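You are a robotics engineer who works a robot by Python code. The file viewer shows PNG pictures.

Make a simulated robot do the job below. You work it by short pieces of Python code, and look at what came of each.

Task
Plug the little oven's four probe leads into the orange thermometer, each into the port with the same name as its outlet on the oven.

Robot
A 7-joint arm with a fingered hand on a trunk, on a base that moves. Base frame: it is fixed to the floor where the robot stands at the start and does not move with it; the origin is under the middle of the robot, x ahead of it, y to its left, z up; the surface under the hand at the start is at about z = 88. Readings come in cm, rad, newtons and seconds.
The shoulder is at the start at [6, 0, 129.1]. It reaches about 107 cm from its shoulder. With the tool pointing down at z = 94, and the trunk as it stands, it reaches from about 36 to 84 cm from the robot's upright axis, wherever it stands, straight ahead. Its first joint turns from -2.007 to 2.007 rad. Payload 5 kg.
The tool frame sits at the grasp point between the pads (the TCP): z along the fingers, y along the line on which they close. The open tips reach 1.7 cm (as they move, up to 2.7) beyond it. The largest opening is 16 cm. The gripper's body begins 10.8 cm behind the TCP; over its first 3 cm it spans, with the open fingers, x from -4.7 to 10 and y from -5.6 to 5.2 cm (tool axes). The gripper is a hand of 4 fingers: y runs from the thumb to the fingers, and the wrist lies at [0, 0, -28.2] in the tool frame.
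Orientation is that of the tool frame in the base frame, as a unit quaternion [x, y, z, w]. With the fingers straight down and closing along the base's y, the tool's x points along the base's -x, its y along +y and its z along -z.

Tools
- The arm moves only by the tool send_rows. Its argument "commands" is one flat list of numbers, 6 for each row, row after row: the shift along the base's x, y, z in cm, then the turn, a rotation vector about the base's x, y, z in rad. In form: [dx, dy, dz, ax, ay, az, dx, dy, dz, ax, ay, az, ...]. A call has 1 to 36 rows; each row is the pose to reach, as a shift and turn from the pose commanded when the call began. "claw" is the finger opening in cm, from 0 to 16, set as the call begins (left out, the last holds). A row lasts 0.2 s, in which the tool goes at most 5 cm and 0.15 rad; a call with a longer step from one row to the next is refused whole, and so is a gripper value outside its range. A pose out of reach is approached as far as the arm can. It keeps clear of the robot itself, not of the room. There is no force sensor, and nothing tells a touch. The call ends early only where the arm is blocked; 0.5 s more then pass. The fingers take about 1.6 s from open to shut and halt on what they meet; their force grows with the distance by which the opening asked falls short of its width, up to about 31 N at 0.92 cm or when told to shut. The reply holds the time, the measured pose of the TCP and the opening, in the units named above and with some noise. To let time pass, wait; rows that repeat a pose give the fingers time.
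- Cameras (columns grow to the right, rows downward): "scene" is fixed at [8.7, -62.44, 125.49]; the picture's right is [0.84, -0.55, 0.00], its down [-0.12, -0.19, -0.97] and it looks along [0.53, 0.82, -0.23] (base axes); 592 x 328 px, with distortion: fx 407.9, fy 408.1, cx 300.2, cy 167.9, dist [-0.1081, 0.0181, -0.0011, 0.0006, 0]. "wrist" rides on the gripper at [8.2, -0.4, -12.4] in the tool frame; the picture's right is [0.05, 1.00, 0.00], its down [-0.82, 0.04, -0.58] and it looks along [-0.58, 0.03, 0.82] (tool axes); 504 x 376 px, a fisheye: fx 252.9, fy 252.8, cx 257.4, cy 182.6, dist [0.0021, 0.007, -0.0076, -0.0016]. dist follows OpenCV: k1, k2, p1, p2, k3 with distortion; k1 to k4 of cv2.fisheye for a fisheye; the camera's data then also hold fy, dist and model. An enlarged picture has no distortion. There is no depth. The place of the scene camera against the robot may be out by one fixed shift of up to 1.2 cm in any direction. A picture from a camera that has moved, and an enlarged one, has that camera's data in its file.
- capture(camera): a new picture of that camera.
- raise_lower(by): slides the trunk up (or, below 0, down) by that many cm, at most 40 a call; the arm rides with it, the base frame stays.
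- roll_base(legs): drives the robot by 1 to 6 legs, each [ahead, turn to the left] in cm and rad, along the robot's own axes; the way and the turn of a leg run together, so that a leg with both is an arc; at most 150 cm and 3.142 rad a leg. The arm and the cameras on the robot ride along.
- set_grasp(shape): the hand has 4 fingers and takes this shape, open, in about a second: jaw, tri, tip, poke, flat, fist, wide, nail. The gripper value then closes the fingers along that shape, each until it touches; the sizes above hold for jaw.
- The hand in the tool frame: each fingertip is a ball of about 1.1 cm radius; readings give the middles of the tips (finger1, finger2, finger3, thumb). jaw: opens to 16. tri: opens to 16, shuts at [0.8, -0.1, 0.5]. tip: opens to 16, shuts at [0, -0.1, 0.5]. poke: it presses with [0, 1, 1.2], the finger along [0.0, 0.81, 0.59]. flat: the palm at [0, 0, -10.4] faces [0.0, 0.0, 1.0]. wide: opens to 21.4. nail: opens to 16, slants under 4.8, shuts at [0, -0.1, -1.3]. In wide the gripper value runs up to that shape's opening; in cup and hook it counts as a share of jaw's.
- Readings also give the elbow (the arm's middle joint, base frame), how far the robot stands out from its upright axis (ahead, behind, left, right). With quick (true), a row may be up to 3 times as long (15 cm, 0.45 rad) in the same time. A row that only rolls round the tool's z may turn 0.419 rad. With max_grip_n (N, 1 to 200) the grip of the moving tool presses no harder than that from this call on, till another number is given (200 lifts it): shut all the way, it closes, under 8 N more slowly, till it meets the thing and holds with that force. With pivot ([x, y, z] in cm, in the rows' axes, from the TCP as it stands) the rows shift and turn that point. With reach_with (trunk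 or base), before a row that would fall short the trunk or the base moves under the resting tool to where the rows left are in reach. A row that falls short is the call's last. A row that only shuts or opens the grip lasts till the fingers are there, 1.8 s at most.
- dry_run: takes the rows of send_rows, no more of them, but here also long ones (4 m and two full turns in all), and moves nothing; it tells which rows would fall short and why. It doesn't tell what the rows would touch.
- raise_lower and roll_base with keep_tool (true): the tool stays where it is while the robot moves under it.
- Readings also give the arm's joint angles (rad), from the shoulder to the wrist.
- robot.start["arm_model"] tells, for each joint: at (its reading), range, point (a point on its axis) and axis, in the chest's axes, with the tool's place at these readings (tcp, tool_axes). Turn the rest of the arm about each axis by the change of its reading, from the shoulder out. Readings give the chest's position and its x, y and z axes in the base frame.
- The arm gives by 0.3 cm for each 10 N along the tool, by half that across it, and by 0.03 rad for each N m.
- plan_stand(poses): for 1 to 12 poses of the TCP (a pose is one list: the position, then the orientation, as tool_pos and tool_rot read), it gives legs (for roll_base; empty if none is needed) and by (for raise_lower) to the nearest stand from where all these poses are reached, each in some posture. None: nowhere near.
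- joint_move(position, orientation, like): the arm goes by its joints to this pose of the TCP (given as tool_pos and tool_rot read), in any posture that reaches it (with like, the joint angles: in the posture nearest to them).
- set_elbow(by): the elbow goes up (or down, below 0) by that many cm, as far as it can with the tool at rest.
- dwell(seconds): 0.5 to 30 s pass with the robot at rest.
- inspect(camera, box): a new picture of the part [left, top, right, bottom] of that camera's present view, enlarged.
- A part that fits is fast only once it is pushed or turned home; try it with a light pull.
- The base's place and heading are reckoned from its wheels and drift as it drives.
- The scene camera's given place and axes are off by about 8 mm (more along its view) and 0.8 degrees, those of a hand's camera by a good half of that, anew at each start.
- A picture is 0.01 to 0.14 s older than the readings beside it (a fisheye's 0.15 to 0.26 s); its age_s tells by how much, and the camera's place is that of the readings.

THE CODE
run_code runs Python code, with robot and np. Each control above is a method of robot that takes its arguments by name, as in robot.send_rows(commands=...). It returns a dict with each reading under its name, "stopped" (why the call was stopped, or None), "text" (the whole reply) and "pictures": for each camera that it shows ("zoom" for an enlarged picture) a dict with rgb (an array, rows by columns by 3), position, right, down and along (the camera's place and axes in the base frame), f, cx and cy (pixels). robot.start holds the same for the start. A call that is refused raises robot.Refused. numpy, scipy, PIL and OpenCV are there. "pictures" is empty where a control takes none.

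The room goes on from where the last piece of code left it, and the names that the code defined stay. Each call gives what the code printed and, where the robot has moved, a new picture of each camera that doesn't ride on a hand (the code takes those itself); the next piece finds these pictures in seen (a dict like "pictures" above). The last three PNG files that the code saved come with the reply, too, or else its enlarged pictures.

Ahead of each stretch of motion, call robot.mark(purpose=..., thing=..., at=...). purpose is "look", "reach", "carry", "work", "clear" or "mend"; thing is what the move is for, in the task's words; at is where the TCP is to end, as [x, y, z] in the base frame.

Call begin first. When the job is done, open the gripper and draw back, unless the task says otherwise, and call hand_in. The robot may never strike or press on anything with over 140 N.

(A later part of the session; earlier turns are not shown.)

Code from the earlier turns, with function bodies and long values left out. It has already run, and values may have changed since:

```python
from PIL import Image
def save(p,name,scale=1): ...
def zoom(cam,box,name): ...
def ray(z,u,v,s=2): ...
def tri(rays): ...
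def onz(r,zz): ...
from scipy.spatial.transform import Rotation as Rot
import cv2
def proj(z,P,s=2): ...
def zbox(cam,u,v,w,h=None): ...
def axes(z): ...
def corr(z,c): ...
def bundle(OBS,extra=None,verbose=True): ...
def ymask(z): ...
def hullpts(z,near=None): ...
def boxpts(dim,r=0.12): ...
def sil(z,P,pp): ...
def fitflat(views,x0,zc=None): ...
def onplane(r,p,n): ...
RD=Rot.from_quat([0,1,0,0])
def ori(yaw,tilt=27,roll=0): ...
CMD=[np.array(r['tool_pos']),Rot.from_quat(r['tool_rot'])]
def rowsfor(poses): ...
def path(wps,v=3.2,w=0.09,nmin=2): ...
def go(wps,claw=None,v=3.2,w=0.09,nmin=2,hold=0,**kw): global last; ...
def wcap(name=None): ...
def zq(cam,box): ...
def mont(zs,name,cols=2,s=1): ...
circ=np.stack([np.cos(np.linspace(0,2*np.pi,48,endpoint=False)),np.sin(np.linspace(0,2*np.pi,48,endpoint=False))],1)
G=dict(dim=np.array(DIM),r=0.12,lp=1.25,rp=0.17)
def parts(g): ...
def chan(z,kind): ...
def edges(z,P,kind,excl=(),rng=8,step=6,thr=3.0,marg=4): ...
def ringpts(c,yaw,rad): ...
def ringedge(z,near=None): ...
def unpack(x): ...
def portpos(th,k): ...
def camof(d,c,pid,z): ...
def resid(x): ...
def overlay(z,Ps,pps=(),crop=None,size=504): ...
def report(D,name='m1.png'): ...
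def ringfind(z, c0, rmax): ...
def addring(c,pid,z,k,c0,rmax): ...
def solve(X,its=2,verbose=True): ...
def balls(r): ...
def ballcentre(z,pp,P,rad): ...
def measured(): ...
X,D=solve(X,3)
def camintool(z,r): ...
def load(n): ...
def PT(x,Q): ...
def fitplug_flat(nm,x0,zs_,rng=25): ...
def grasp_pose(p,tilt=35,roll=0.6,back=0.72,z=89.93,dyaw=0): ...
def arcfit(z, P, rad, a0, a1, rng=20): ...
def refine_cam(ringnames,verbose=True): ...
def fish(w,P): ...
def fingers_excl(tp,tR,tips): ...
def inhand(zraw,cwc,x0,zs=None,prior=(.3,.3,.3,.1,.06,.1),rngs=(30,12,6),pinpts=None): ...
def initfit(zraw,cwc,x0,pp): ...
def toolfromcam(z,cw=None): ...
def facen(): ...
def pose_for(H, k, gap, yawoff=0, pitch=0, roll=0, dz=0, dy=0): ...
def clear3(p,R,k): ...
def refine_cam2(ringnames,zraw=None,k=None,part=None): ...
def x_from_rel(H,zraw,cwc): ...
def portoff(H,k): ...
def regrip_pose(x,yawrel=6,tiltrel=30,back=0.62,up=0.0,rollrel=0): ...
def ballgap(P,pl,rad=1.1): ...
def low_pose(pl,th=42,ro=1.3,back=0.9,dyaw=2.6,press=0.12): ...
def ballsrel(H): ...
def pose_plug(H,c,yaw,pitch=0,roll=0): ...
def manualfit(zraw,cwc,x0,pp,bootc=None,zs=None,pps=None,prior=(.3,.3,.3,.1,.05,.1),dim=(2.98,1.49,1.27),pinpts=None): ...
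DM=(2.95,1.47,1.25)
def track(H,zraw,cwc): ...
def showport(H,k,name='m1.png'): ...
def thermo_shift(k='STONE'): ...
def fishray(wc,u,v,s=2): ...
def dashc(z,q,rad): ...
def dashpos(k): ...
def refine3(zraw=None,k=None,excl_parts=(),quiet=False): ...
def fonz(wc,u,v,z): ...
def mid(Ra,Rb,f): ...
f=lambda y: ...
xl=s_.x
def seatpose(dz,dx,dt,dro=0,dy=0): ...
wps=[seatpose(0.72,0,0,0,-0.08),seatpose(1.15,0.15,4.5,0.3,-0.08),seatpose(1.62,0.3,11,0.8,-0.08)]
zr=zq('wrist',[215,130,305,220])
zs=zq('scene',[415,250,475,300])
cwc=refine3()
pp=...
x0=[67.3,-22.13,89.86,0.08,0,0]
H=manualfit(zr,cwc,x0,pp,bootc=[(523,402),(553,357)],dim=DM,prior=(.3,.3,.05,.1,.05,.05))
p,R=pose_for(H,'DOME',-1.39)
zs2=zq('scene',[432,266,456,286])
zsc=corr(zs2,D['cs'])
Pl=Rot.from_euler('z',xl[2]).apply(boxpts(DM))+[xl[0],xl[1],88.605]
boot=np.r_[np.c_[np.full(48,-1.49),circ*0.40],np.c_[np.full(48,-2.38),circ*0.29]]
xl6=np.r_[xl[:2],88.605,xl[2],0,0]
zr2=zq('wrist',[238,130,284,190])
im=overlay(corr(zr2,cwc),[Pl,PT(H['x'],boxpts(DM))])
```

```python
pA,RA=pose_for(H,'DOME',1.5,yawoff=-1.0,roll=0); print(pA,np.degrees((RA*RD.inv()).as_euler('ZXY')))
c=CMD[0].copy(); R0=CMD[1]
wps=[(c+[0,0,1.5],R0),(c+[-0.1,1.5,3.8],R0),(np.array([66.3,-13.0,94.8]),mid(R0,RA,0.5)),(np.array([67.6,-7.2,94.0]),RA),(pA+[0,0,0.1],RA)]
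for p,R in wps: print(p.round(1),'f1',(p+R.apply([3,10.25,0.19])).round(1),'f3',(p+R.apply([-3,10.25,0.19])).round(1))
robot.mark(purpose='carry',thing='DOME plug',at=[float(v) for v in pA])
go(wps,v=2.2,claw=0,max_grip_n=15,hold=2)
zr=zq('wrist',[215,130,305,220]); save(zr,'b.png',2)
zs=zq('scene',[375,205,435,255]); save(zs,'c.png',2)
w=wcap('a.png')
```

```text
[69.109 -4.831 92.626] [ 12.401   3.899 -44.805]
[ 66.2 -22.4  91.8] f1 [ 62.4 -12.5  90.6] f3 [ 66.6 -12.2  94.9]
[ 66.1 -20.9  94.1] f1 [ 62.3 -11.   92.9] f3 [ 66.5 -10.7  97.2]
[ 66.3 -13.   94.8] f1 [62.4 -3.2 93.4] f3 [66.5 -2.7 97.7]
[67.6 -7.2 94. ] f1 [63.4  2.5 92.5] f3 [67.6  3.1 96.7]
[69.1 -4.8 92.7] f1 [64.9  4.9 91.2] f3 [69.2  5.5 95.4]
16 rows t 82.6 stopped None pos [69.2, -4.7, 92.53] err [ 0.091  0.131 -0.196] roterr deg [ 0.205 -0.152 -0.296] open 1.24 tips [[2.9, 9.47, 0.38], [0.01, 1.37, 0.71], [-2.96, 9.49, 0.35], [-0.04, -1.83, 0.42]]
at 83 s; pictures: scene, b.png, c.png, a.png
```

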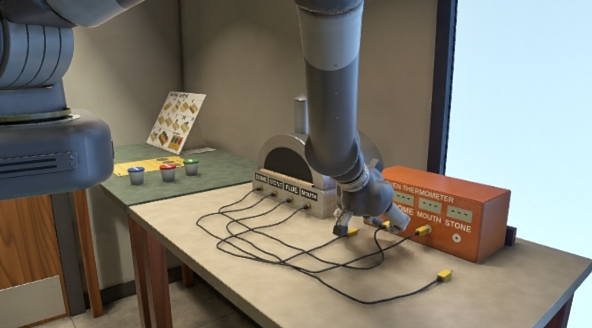

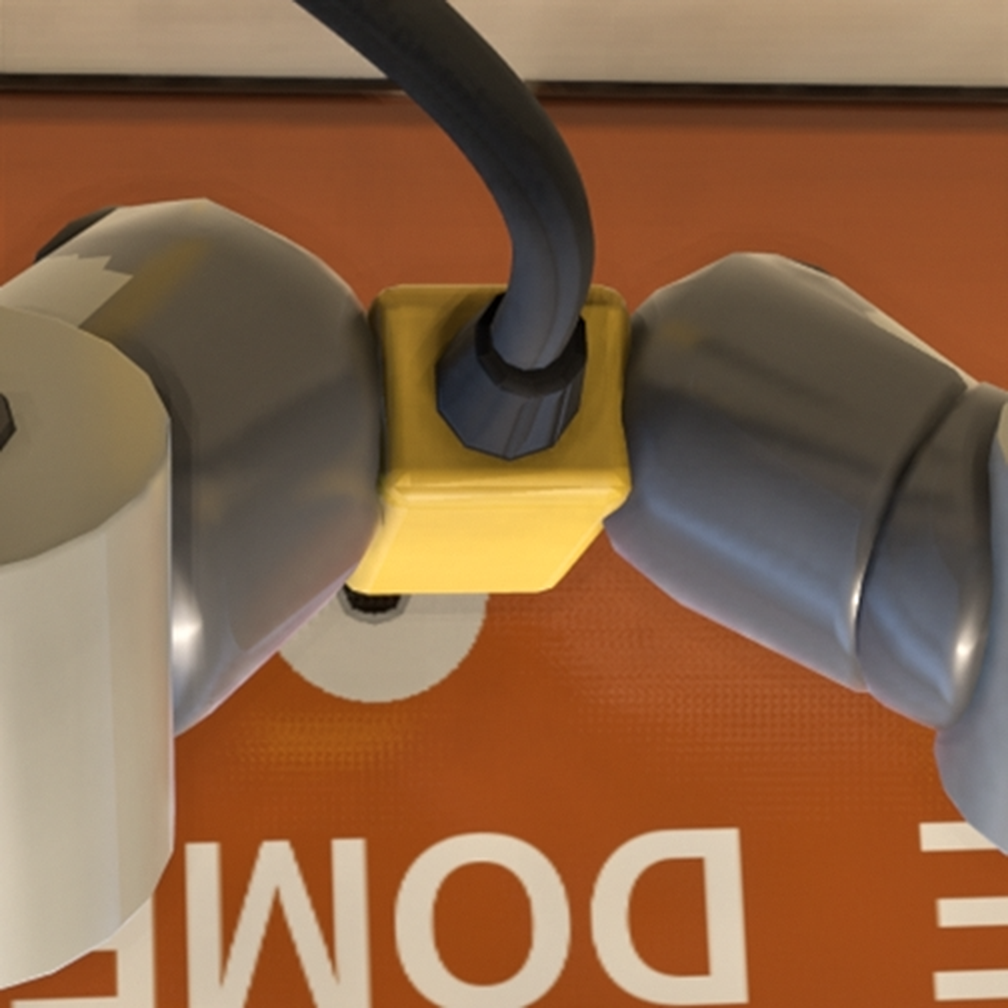

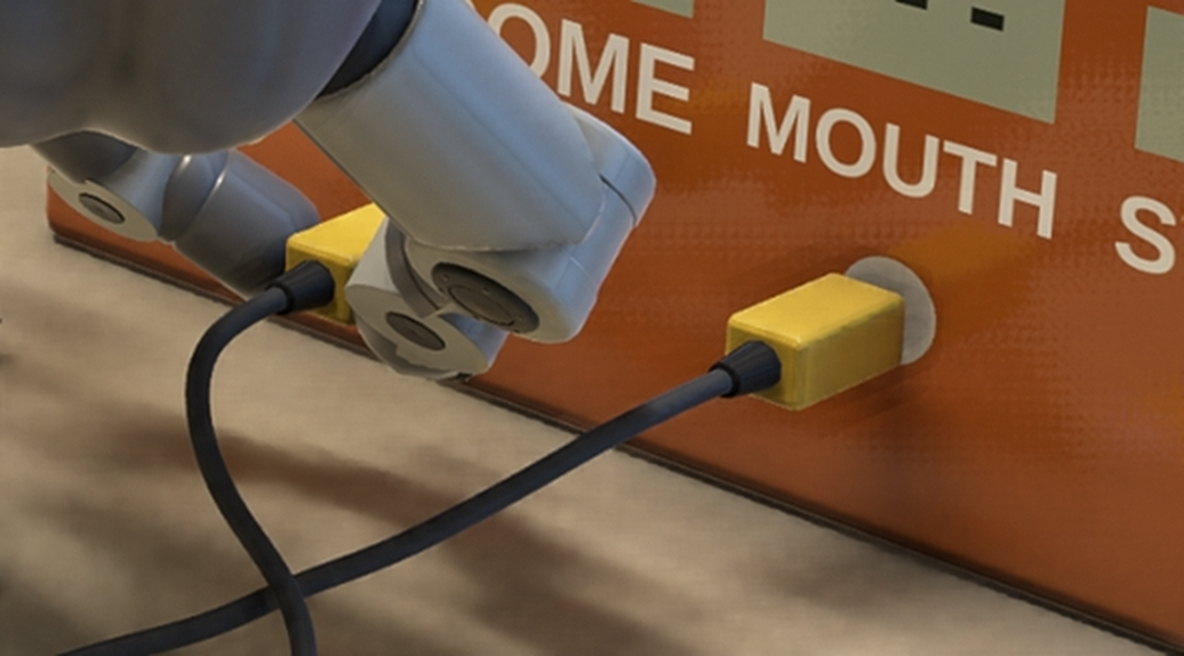

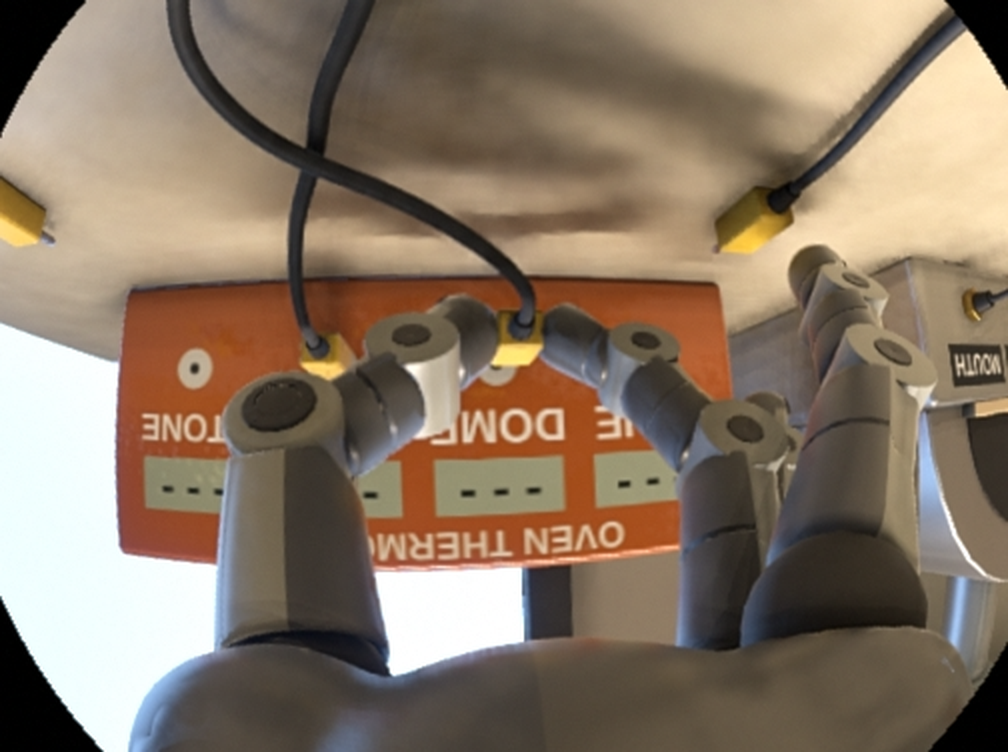

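```python
cwc=refine3(zr,'DOME')
pp=[(400,285),(460,285),(600,286),(628,310),(630,470),(628,497),(600,528),(562,580),(535,592),(450,593),(375,593),(356,586),(371,315),(380,292),(618,291)]
pps=[(330,219),(360,206),(300,232),(286,250),(286,265),(320,313),(340,321)]
zsc=corr(zs,D['cs'])
x0=x_from_rel(H,zr,cwc)
H=manualfit(zr,cwc,x0,pp,bootc=[(510,392),(531,342)],zs=zsc,pps=pps,dim=DM); ballsrel(H); o=portoff(H,'DOME')
Image.fromarray(H['ims'][0]).save('a.png'); Image.fromarray(H['ims'][1]).save('b.png'); showport(H,'DOME','c.png')
p,R=pose_for(H,'DOME',-1.39); print(p,np.degrees((R*RD.inv()).as_euler('ZXY')),'clear3',clear3(p,R,'DOME'))
```

```text
cam dp [ 0.028 -0.103 -0.1    0.001  0.003  0.002] dashes 10 [0.01 0.01 0.21 0.01 0.01 0.01 0.01 0.   0.   0.05] [('DOME', 57, 0.62), ('MOUTH', 15, 0.68), ('STONE', 201, 0.66)]
plug [70.472 -4.499 92.095] yaw,pitch,roll [ 7.838 -1.217  1.423] +- [0.243 0.214 0.366] res [-1.  1.  2. -1. -3.  2. -1.  1.  0.  2.  2. -4.  1.  0. -0. -3. -3. -1. -0. -1. -0. -1.  1.  0. -1. -1. -0. -0. -0.  1. -1.  0. -0.  0.  0.] tip [73.309 -4.109 92.156]
tool by vision [68.924 -4.778 92.604] vs cmd [-0.185  0.053 -0.123] [ 0.307 -0.01   0.045]
in tool [-0.759 -0.099  1.465] [-173.81   -43.159  172.873] tip in tool [-2.836 -0.324  3.425]
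thumb, finger in plug frame [-1.1   -1.834  0.175] [-1.19   1.377  0.091]
tip from port: along -1.764 left 0.185 up 0.022  yaw off 1.38 pitch -1.22
[72.073 -4.487 92.677] [ 10.97    2.875 -43.553] clear3 0.29560290020077673
at 83 s; pictures: a.png, b.png, c.png
```

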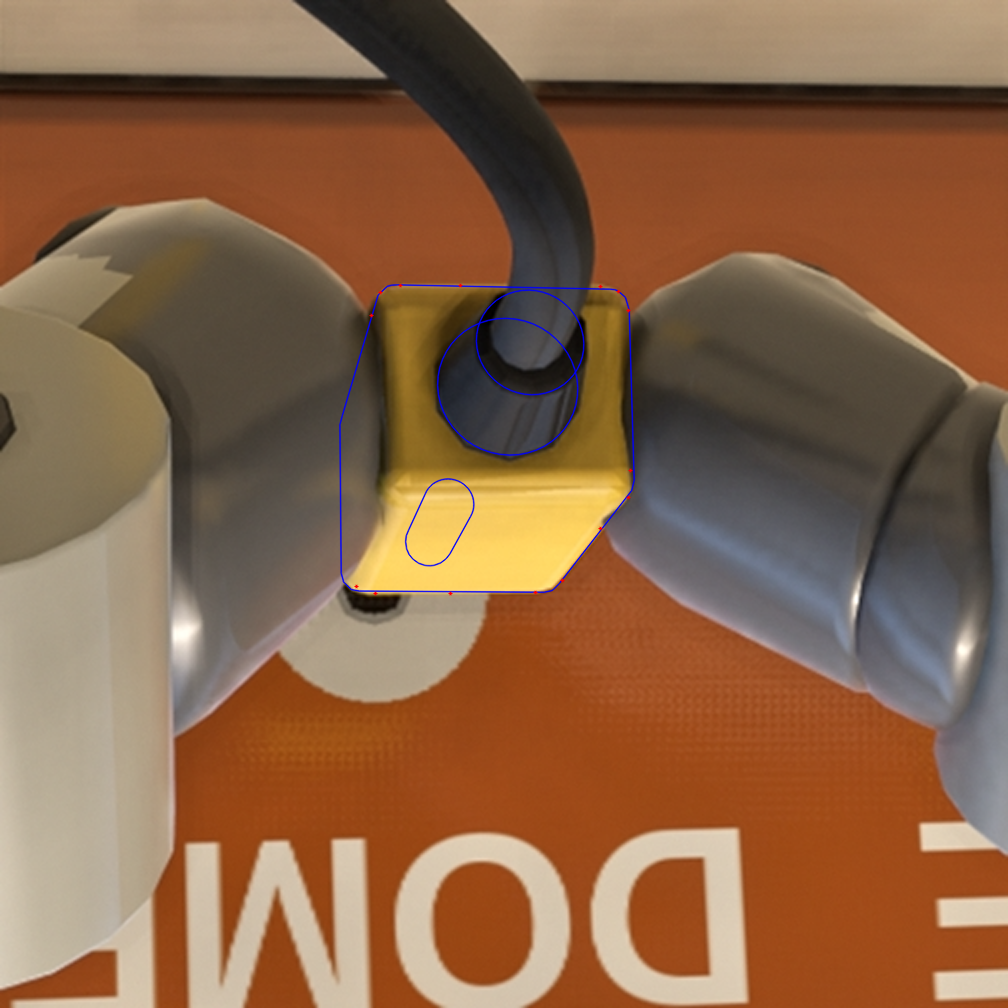

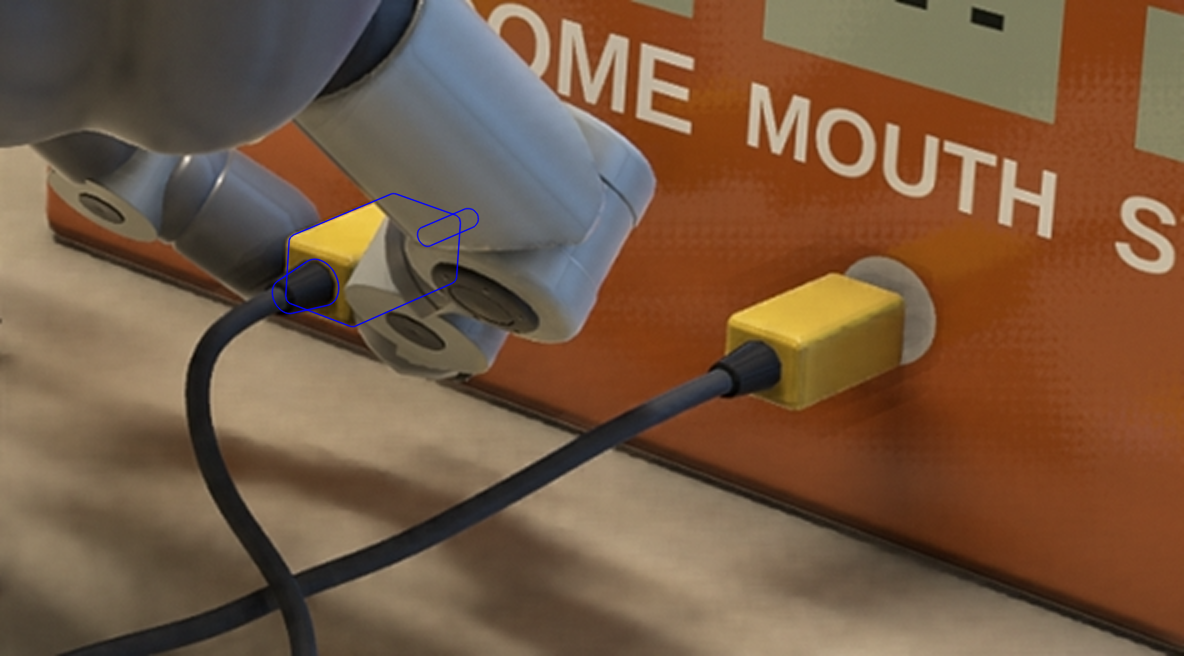

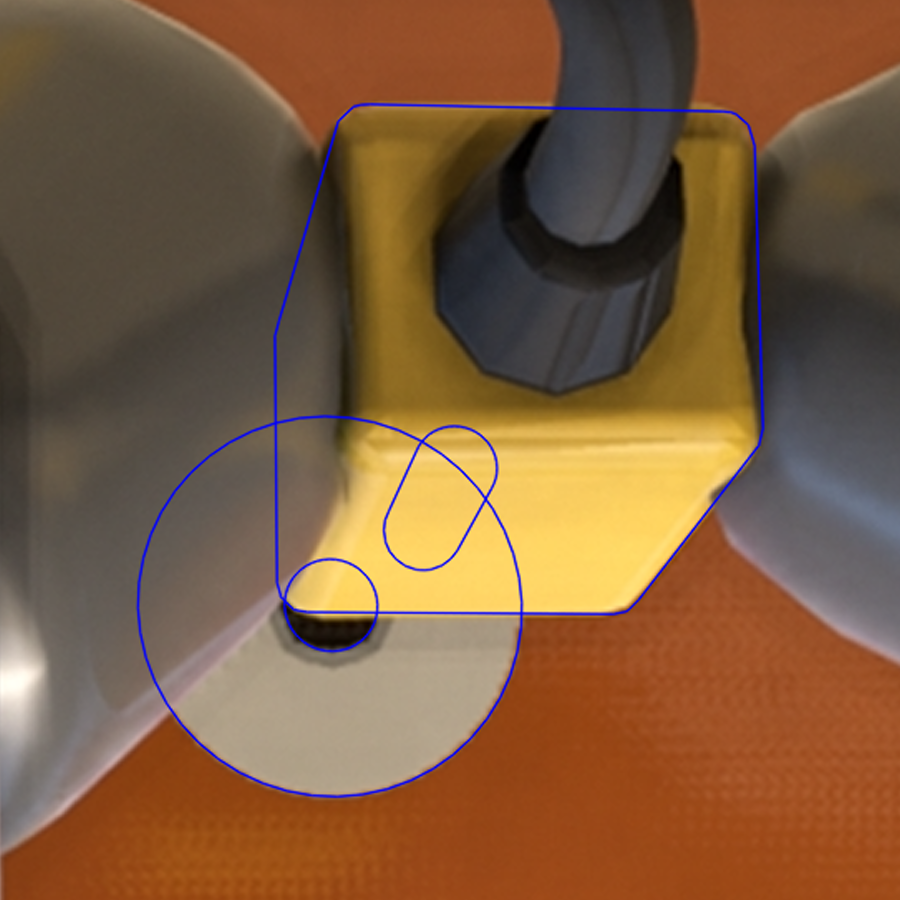

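```python
def moveto(H,k,gap,**kw):
    p,R=pose_for(H,k,gap,**kw); return CMD[0]+(p-H['tp']),R*H['tR'].inv()*CMD[1]
p,R=moveto(H,'DOME',0.45,yawoff=0.4,pitch=-0.5,roll=1.0); print(p-CMD[0])
robot.mark(purpose='carry',thing='DOME plug',at=[float(v) for v in p])
go([(p,R)],v=0.6,hold=2)
zr=zq('wrist',[215,130,305,220]); cwc=refine3(zr,'DOME'); Hn=track(H,zr,cwc); o=portoff(Hn,'DOME'); showport(Hn,'DOME','a.png')
zs=zq('scene',[385,210,425,245]); Image.fromarray(overlay(corr(zs,D['cs']),[PT(Hn['x'],boxpts(DM)),PT(Hn['x'],parts(G)[1]),ringpts(portpos(D['th'],'DOME'),D['th'][3],D['th'][5])])).save('b.png')
```

```text
[1.322 0.041 0.03 ]
6 rows t 83.9 stopped None pos [70.44, -4.65, 92.69] err [ 0.009  0.14  -0.066] roterr deg [-0.078 -0.349 -0.204] open 1.24 tips [[2.9, 9.47, 0.38], [0.01, 1.37, 0.71], [-2.96, 9.49, 0.35], [-0.04, -1.83, 0.42]]
cam dp [ 0.018  0.033  0.047 -0.001  0.002  0.   ] dashes 9 [0.01 0.12 0.01 0.   0.01 0.01 0.01 0.01 0.  ] [('FLUE', 40, 0.8), ('DOME', 57, 0.81), ('MOUTH', 33, 1.24), ('STONE', 208, 0.74)]
tool vs cmd [ 0.027 -0.006 -0.118]
tip from port: along -0.245 left -0.1 up 0.01  yaw off 0.26 pitch -0.62
at 84 s; pictures: scene, a.png, b.png
```

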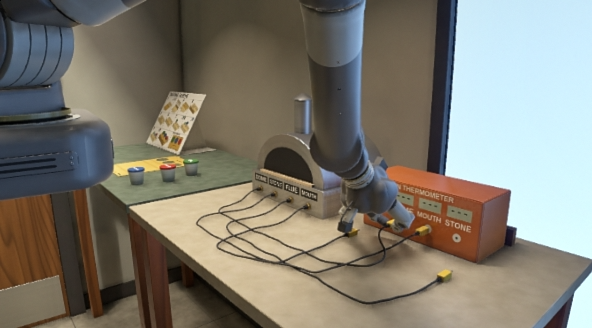

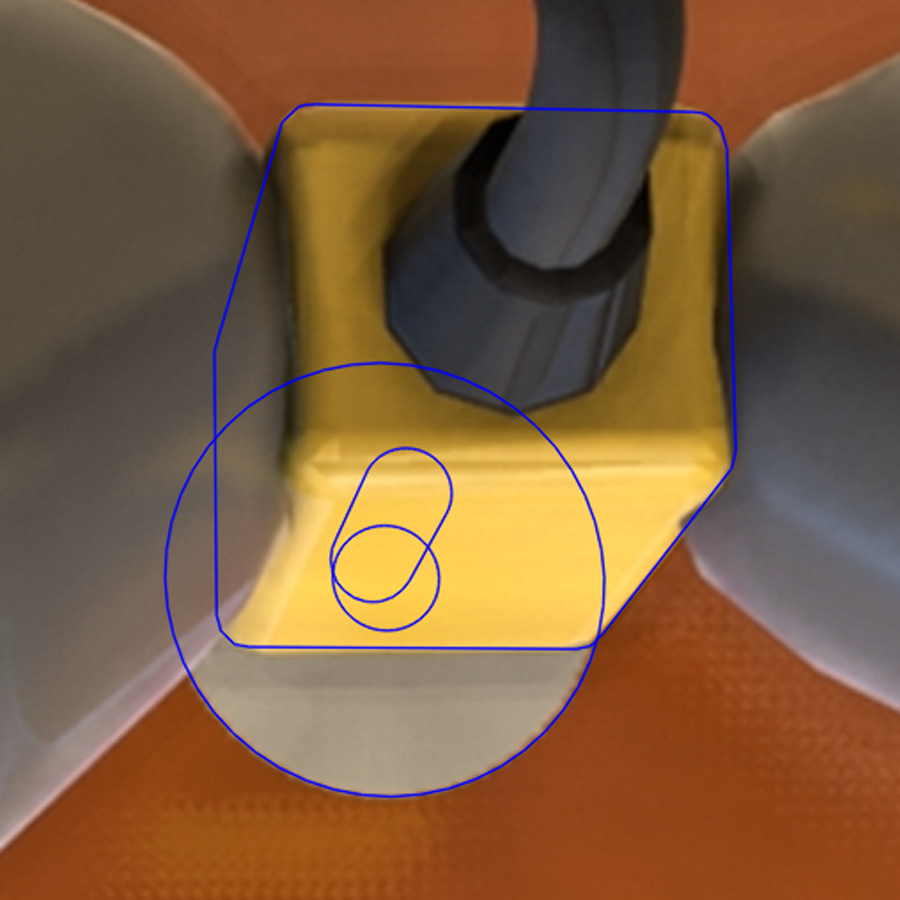

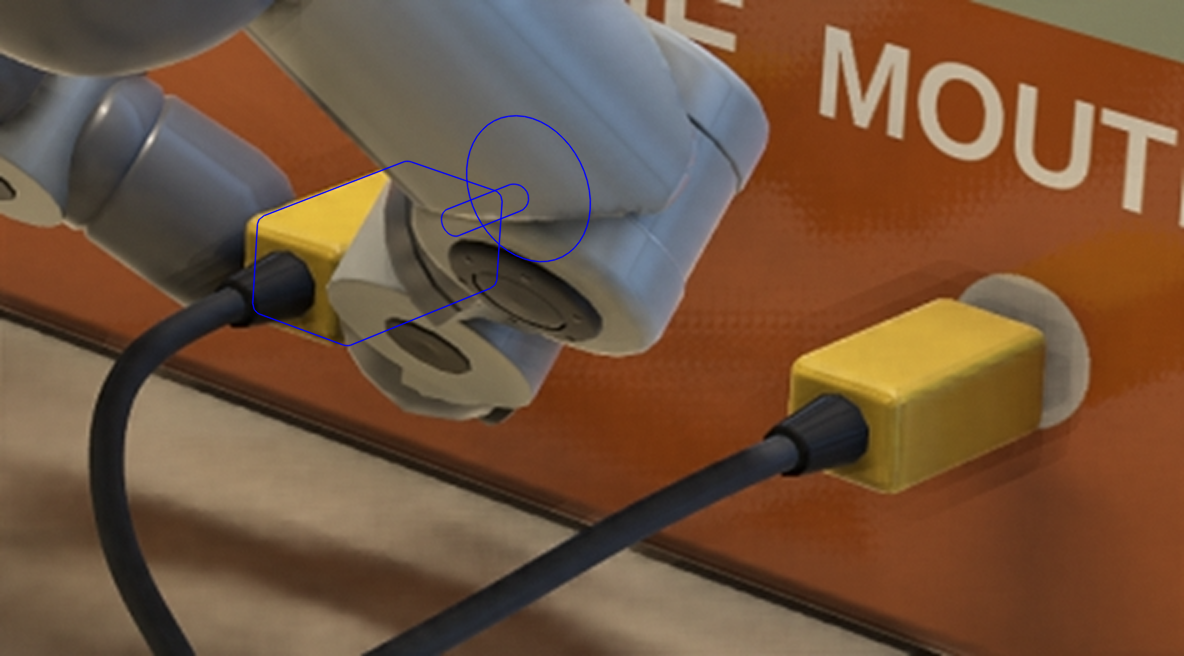

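```python
n=facen(); t=np.array([-n[1],n[0],0])
def look(k,H,tag='',sbox=None):
    zr=zq('wrist',[215,130,305,220]); cwc=refine3(zr,k,quiet=True); Hn=track(H,zr,cwc); o=portoff(Hn,k); showport(Hn,k,'a%s.png'%tag)
    zs=zq('scene',sbox or [385,210,425,245]); Image.fromarray(overlay(corr(zs,D['cs']),[PT(Hn['x'],boxpts(DM)),PT(Hn['x'],parts(G)[1]),ringpts(portpos(D['th'],k),D['th'][3],D['th'][5])])).save('b%s.png'%tag)
    return zr,cwc,Hn,zs
base=CMD[0]+0.06*t; Rb=CMD[1]
robot.mark(purpose='work',thing='DOME plug into the DOME port',at=[float(v) for v in base+1.8*n])
go([(base+0.15*n,Rb),(base+0.95*n,Rb)],v=0.35,hold=2)
zr,cwc,Hn,zs=look('DOME',H)
```

```text
7 rows t 85.5 stopped None pos [71.35, -4.54, 92.64] err [-0.018  0.084 -0.116] roterr deg [-0.032 -0.199 -0.058] open 1.29 tips [[3.0, 9.51, 0.5], [-0.06, 1.53, 0.46], [-3.06, 9.47, 0.54], [-0.04, -1.83, 0.42]]
tool vs cmd [-0.084 -0.042 -0.171]
tip from port: along 0.592 left -0.055 up -0.037  yaw off 0.36 pitch -0.7
at 86 s; pictures: scene, a.png, b.png
```

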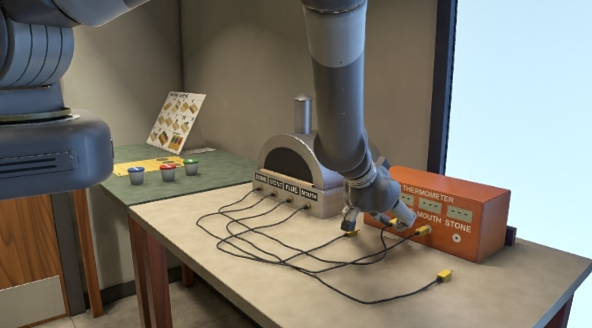

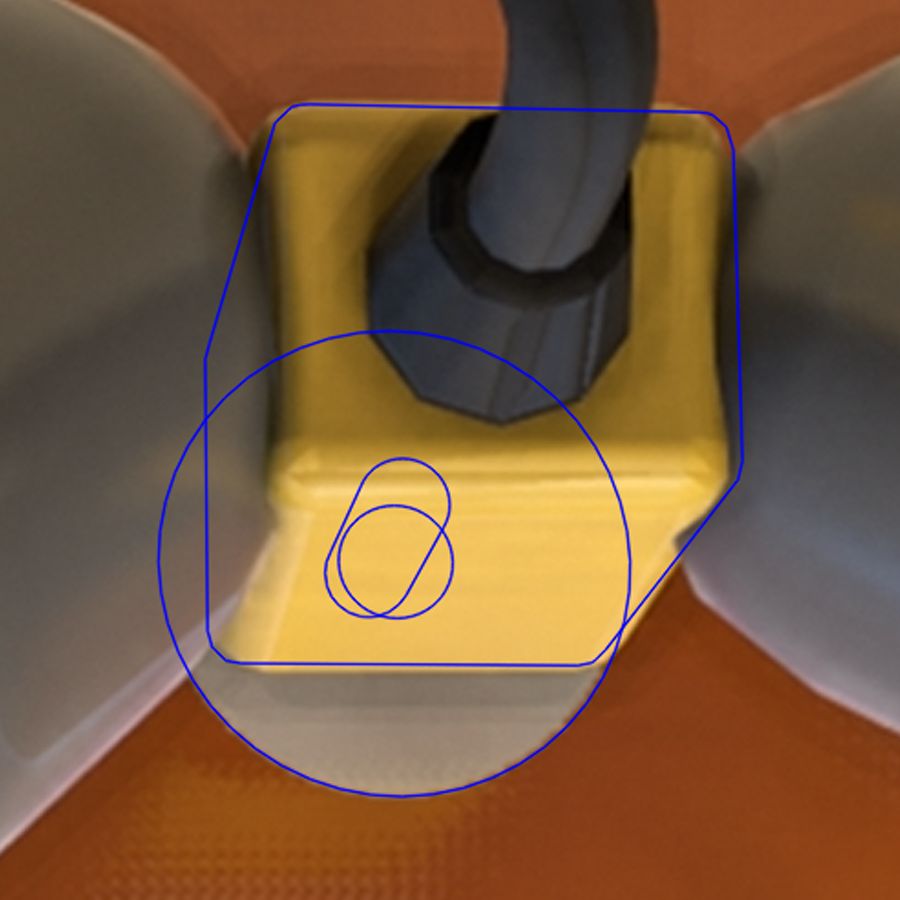

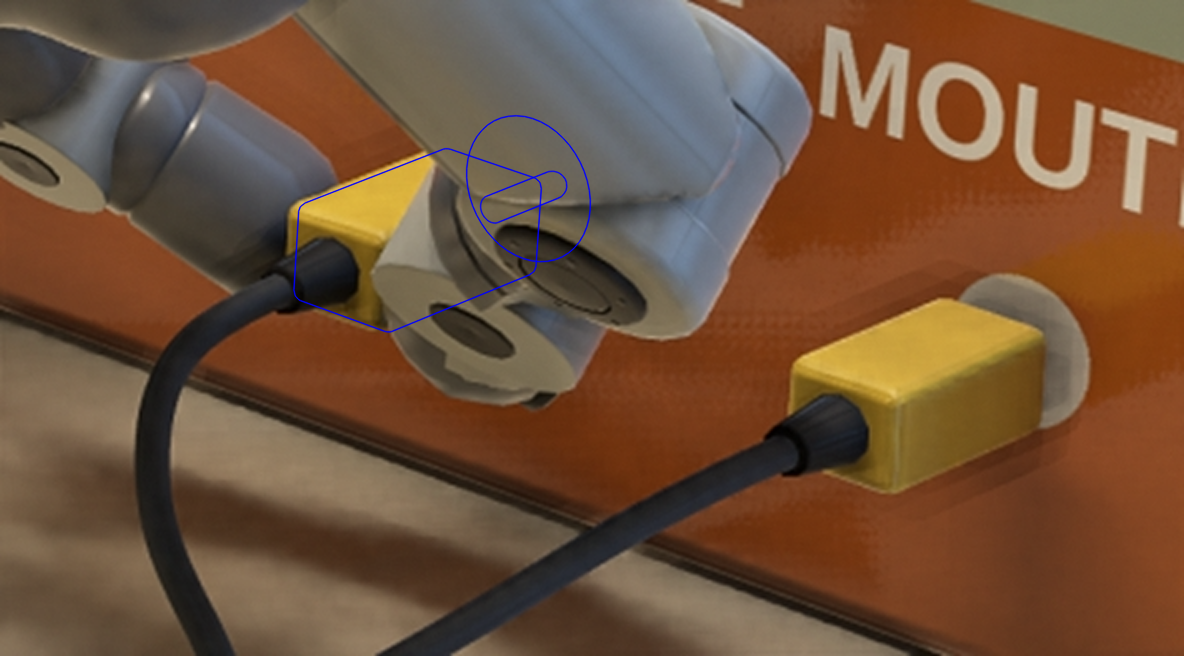

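```python
zs_hist=[zs]
base=base+0.08*t+[0,0,0.04]
go([(base+1.15*n,Rb),(base+1.95*n,Rb)],v=0.35,hold=2)
zr,cwc,Hn,zs=look('DOME',H); zs_hist.append(zs); wcap('c.png'); thermo_shift()
```

```text
7 rows t 87.0 stopped None pos [71.98, -4.27, 92.77] err [-0.373  0.162 -0.026] roterr deg [ 0.035  0.027 -0.254] open 1.34 tips [[3.0, 9.51, 0.5], [-0.06, 1.53, 0.46], [-3.06, 9.47, 0.54], [0.04, -1.8, 0.29]]
tool vs cmd [-0.395 -0.063 -0.084]
tip from port: along 1.278 left 0.031 up 0.073  yaw off 0.24 pitch -0.48
thermometer ring moved (px, 48 px/cm) [0.    0.011]
at 87 s; pictures: scene, a.png, b.png, c.png
```

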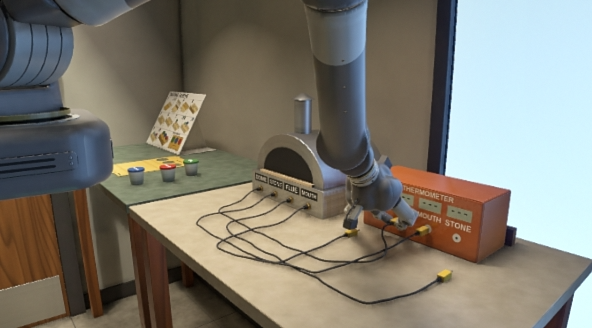

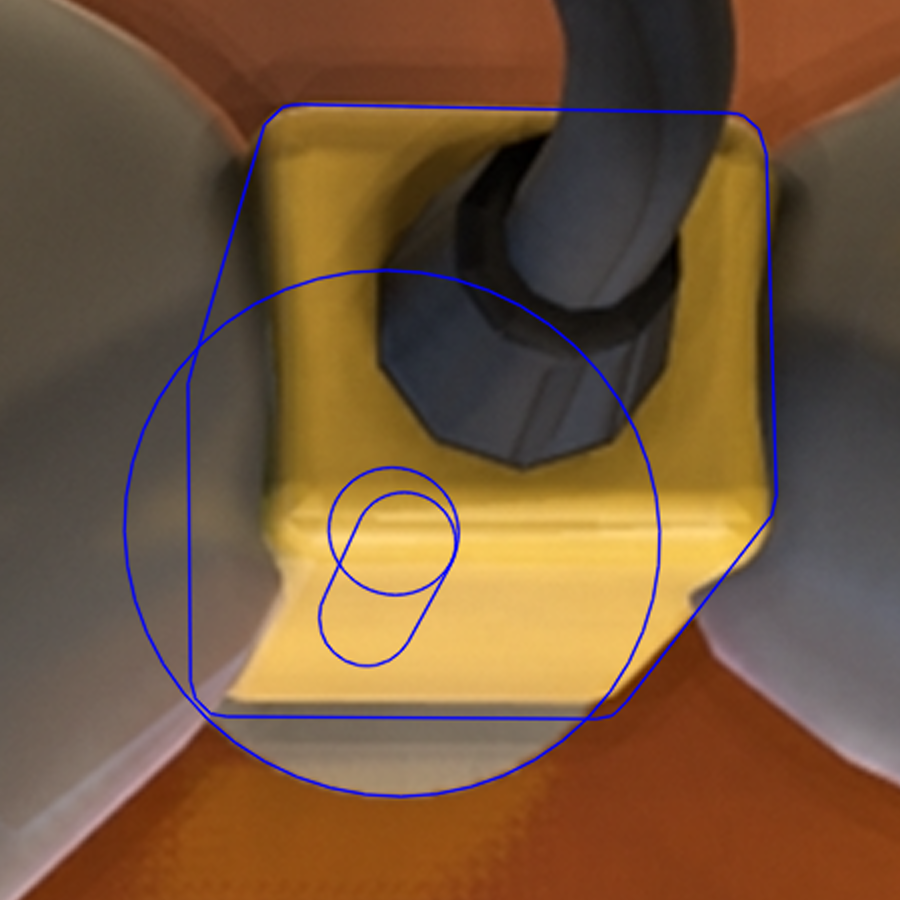

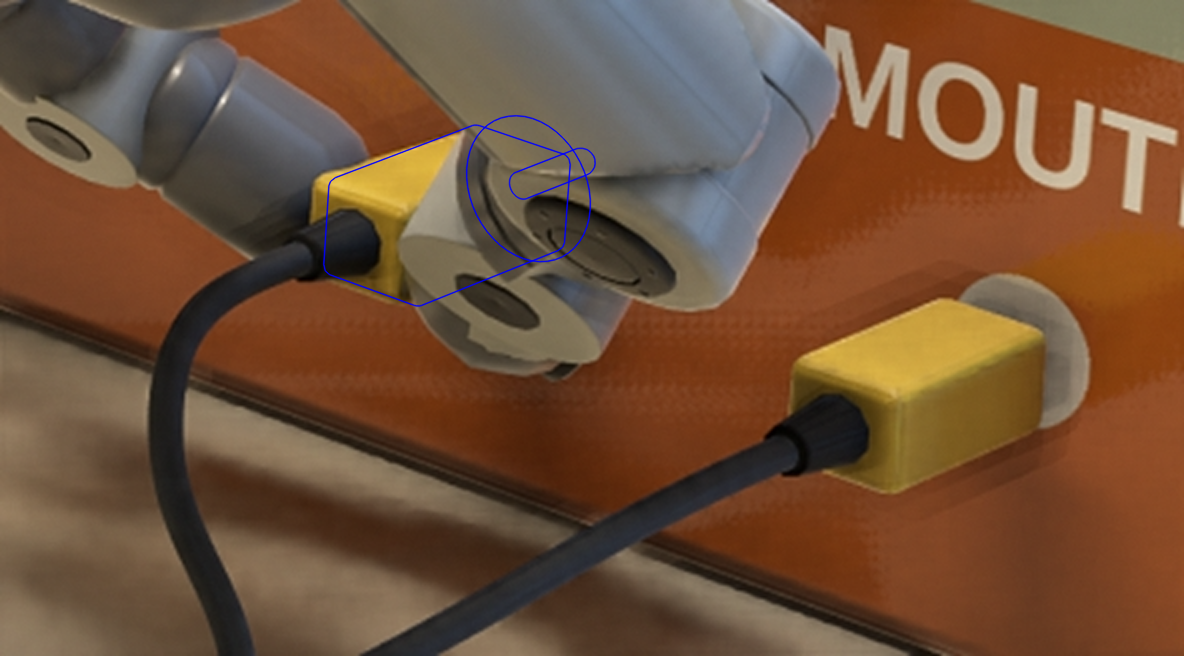

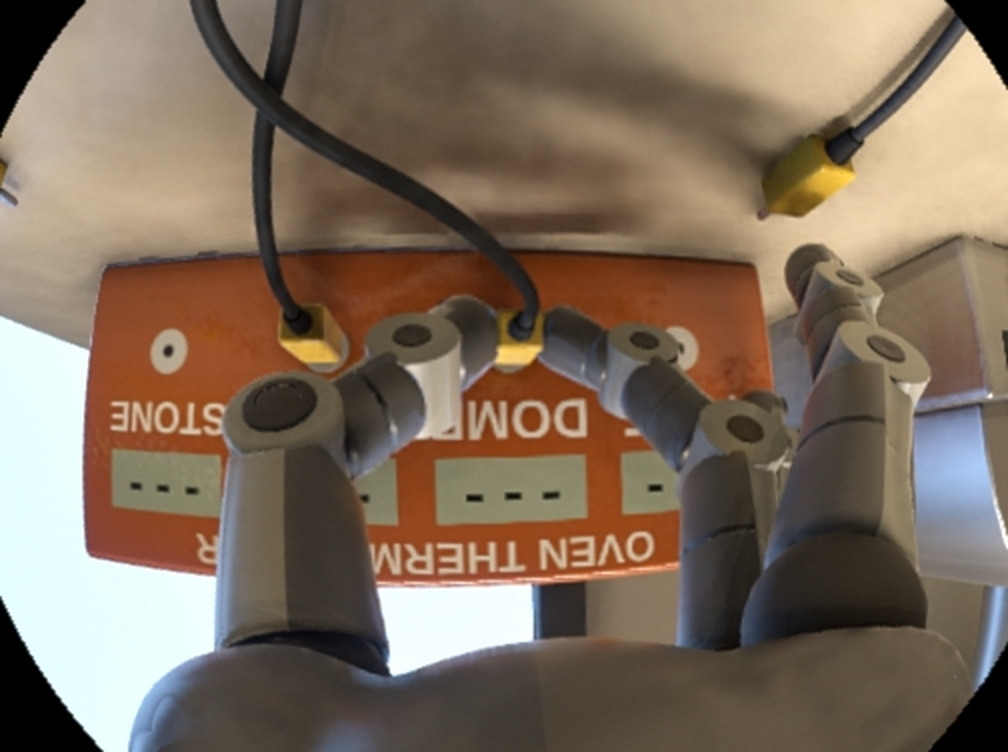

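```python
zd=zq('scene',[392,214,412,232]); zm=zq('scene',[413,221,436,239]); 
def bright(z,g=1.0): return np.clip(cv2.resize(z['rgb'],None,fx=2,fy=2,interpolation=cv2.INTER_CUBIC).astype(float)*g,0,255).astype(np.uint8)
def plugx(k,gap,yaw=0,pitch=0,roll=0):
    Rp=Rot.from_euler('ZYX',[D['th'][3]+np.radians(yaw),np.radians(pitch),np.radians(roll)])
    return np.r_[portpos(D['th'],k)-Rp.apply([gap+DM[0]/2,0,0]),Rp.as_euler('ZYX')]
print(DM)
Image.fromarray(overlay(corr(zd,D['cs']),[PT(plugx('DOME',0.3),boxpts(DM))])).save('a.png')
Image.fromarray(overlay(corr(zm,D['cs']),[PT(plugx('MOUTH',0.3),boxpts(DM)),ringpts(portpos(D['th'],'MOUTH'),D['th'][3],D['th'][5])])).save('b.png')
zmw=zq('wrist',[130,140,190,200]); Image.fromarray(overlay(corr(zmw,cwc),[PT(plugx('MOUTH',0.3),boxpts(DM)),ringpts(portpos(D['th'],'MOUTH'),D['th'][3],D['th'][5])])).save('c.png')
```

```text
(2.95, 1.47, 1.25)
at 87 s; pictures: a.png, b.png, c.png
```

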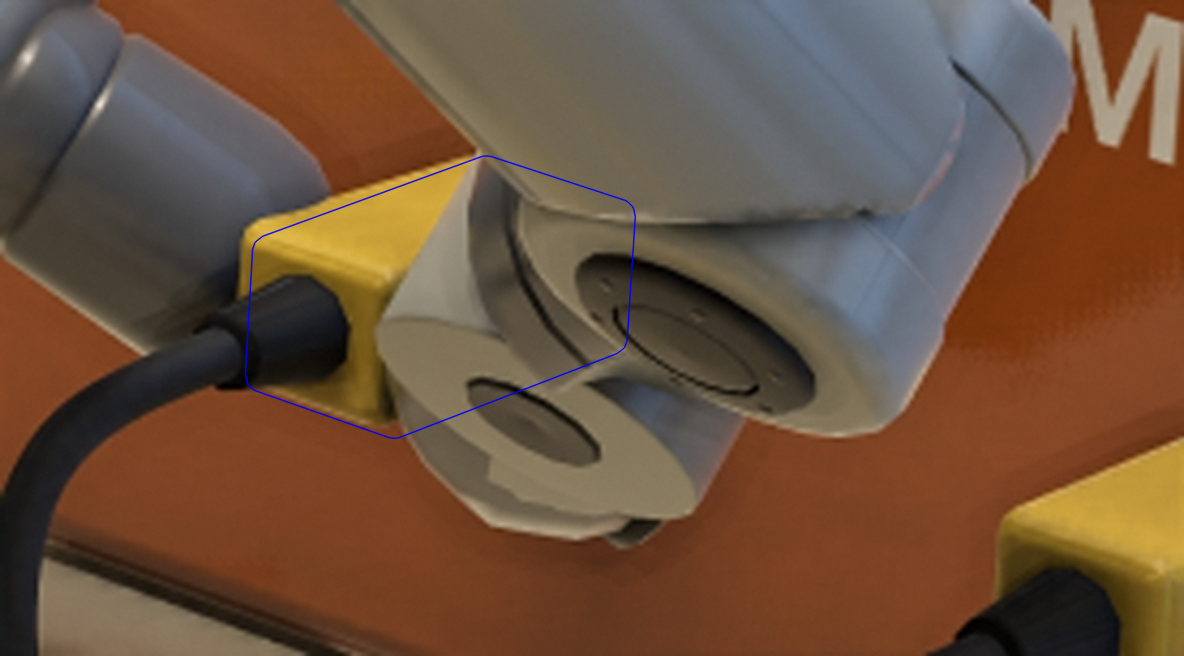

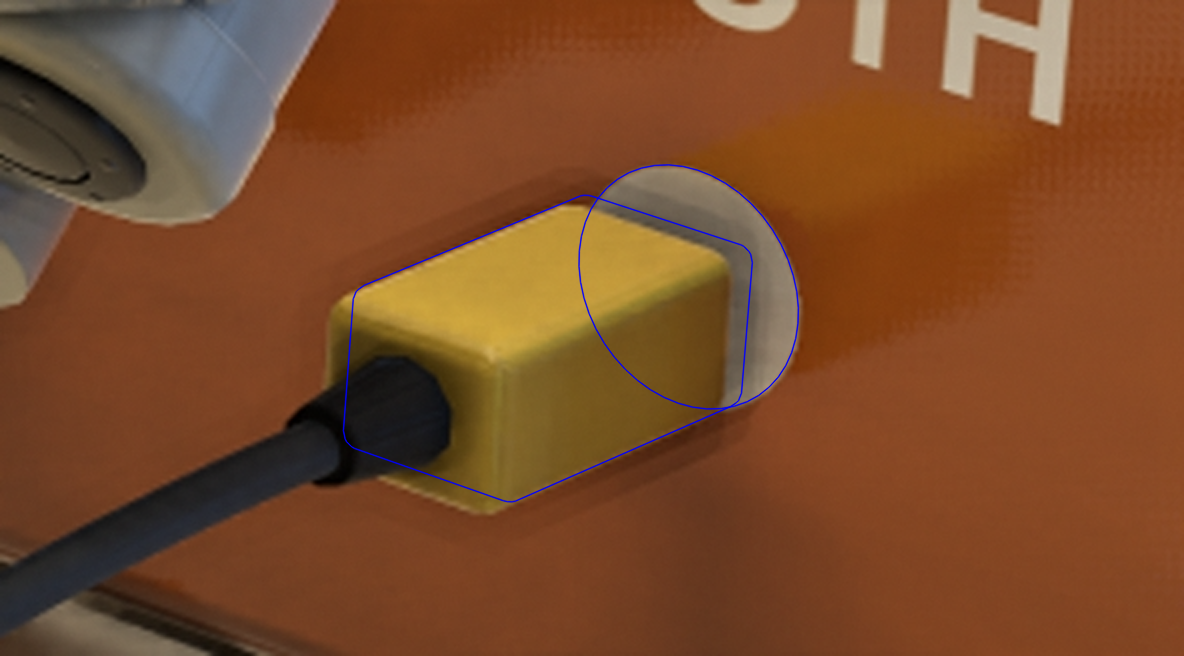

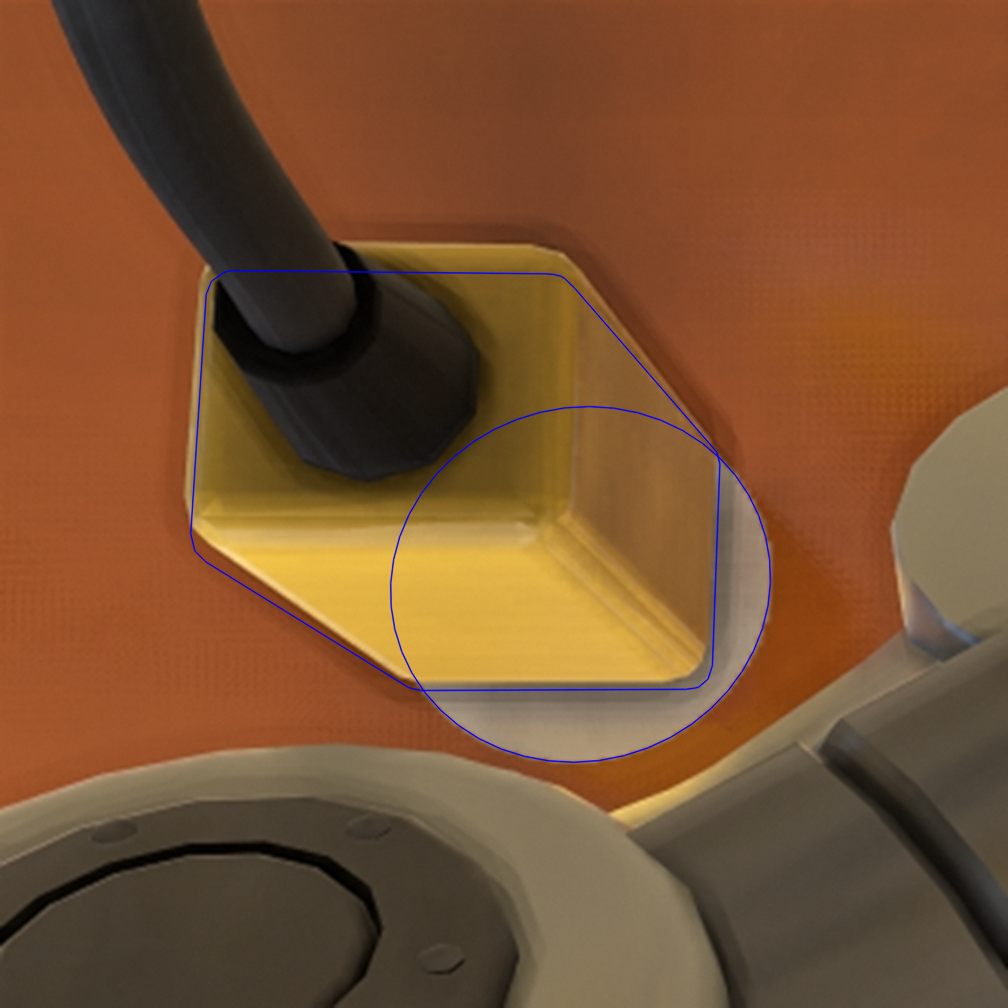

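```python
go([(base+2.15*n+[0,0,-0.17]-0.02*t,Rb),(base+2.5*n+[0,0,-0.29]-0.03*t,Rb)],v=0.22,hold=2,claw=0,max_grip_n=24)
zr,cwc,Hn,zs=look('DOME',H); zs_hist.append(zs); thermo_shift()
zd=zq('scene',[392,214,412,232]);Image.fromarray(overlay(corr(zd,D['cs']),[PT(plugx('DOME',0.3),boxpts(DM))])).save('b.png')
Image.fromarray(overlay(corr(zr,cwc),[PT(plugx('DOME',0.3),boxpts(DM)),ringpts(portpos(D['th'],'DOME'),D['th'][3],D['th'][5])],crop=1.3,size=900)).save('a.png')
print('clear3',clear3(*toolfromcam(corr(zr,cwc)),'DOME')); wcap('c.png');
```

```text
7 rows t 88.5 stopped None pos [72.47, -4.38, 92.61] err [-0.432  0.02   0.104] roterr deg [ 0.011 -0.192 -0.163] open 1.37 tips [[3.01, 9.46, 0.38], [0.08, 1.35, 0.49], [-2.97, 9.43, 0.38], [0.04, -1.8, 0.29]]
tool vs cmd [-0.466 -0.11   0.008]
tip from port: along 1.753 left -0.012 up -0.113  yaw off 0.59 pitch -0.63
thermometer ring moved (px, 48 px/cm) [-0.239 -0.71 ]
clear3 0.028186259968333127
at 89 s; pictures: scene, b.png, a.png, c.png
```

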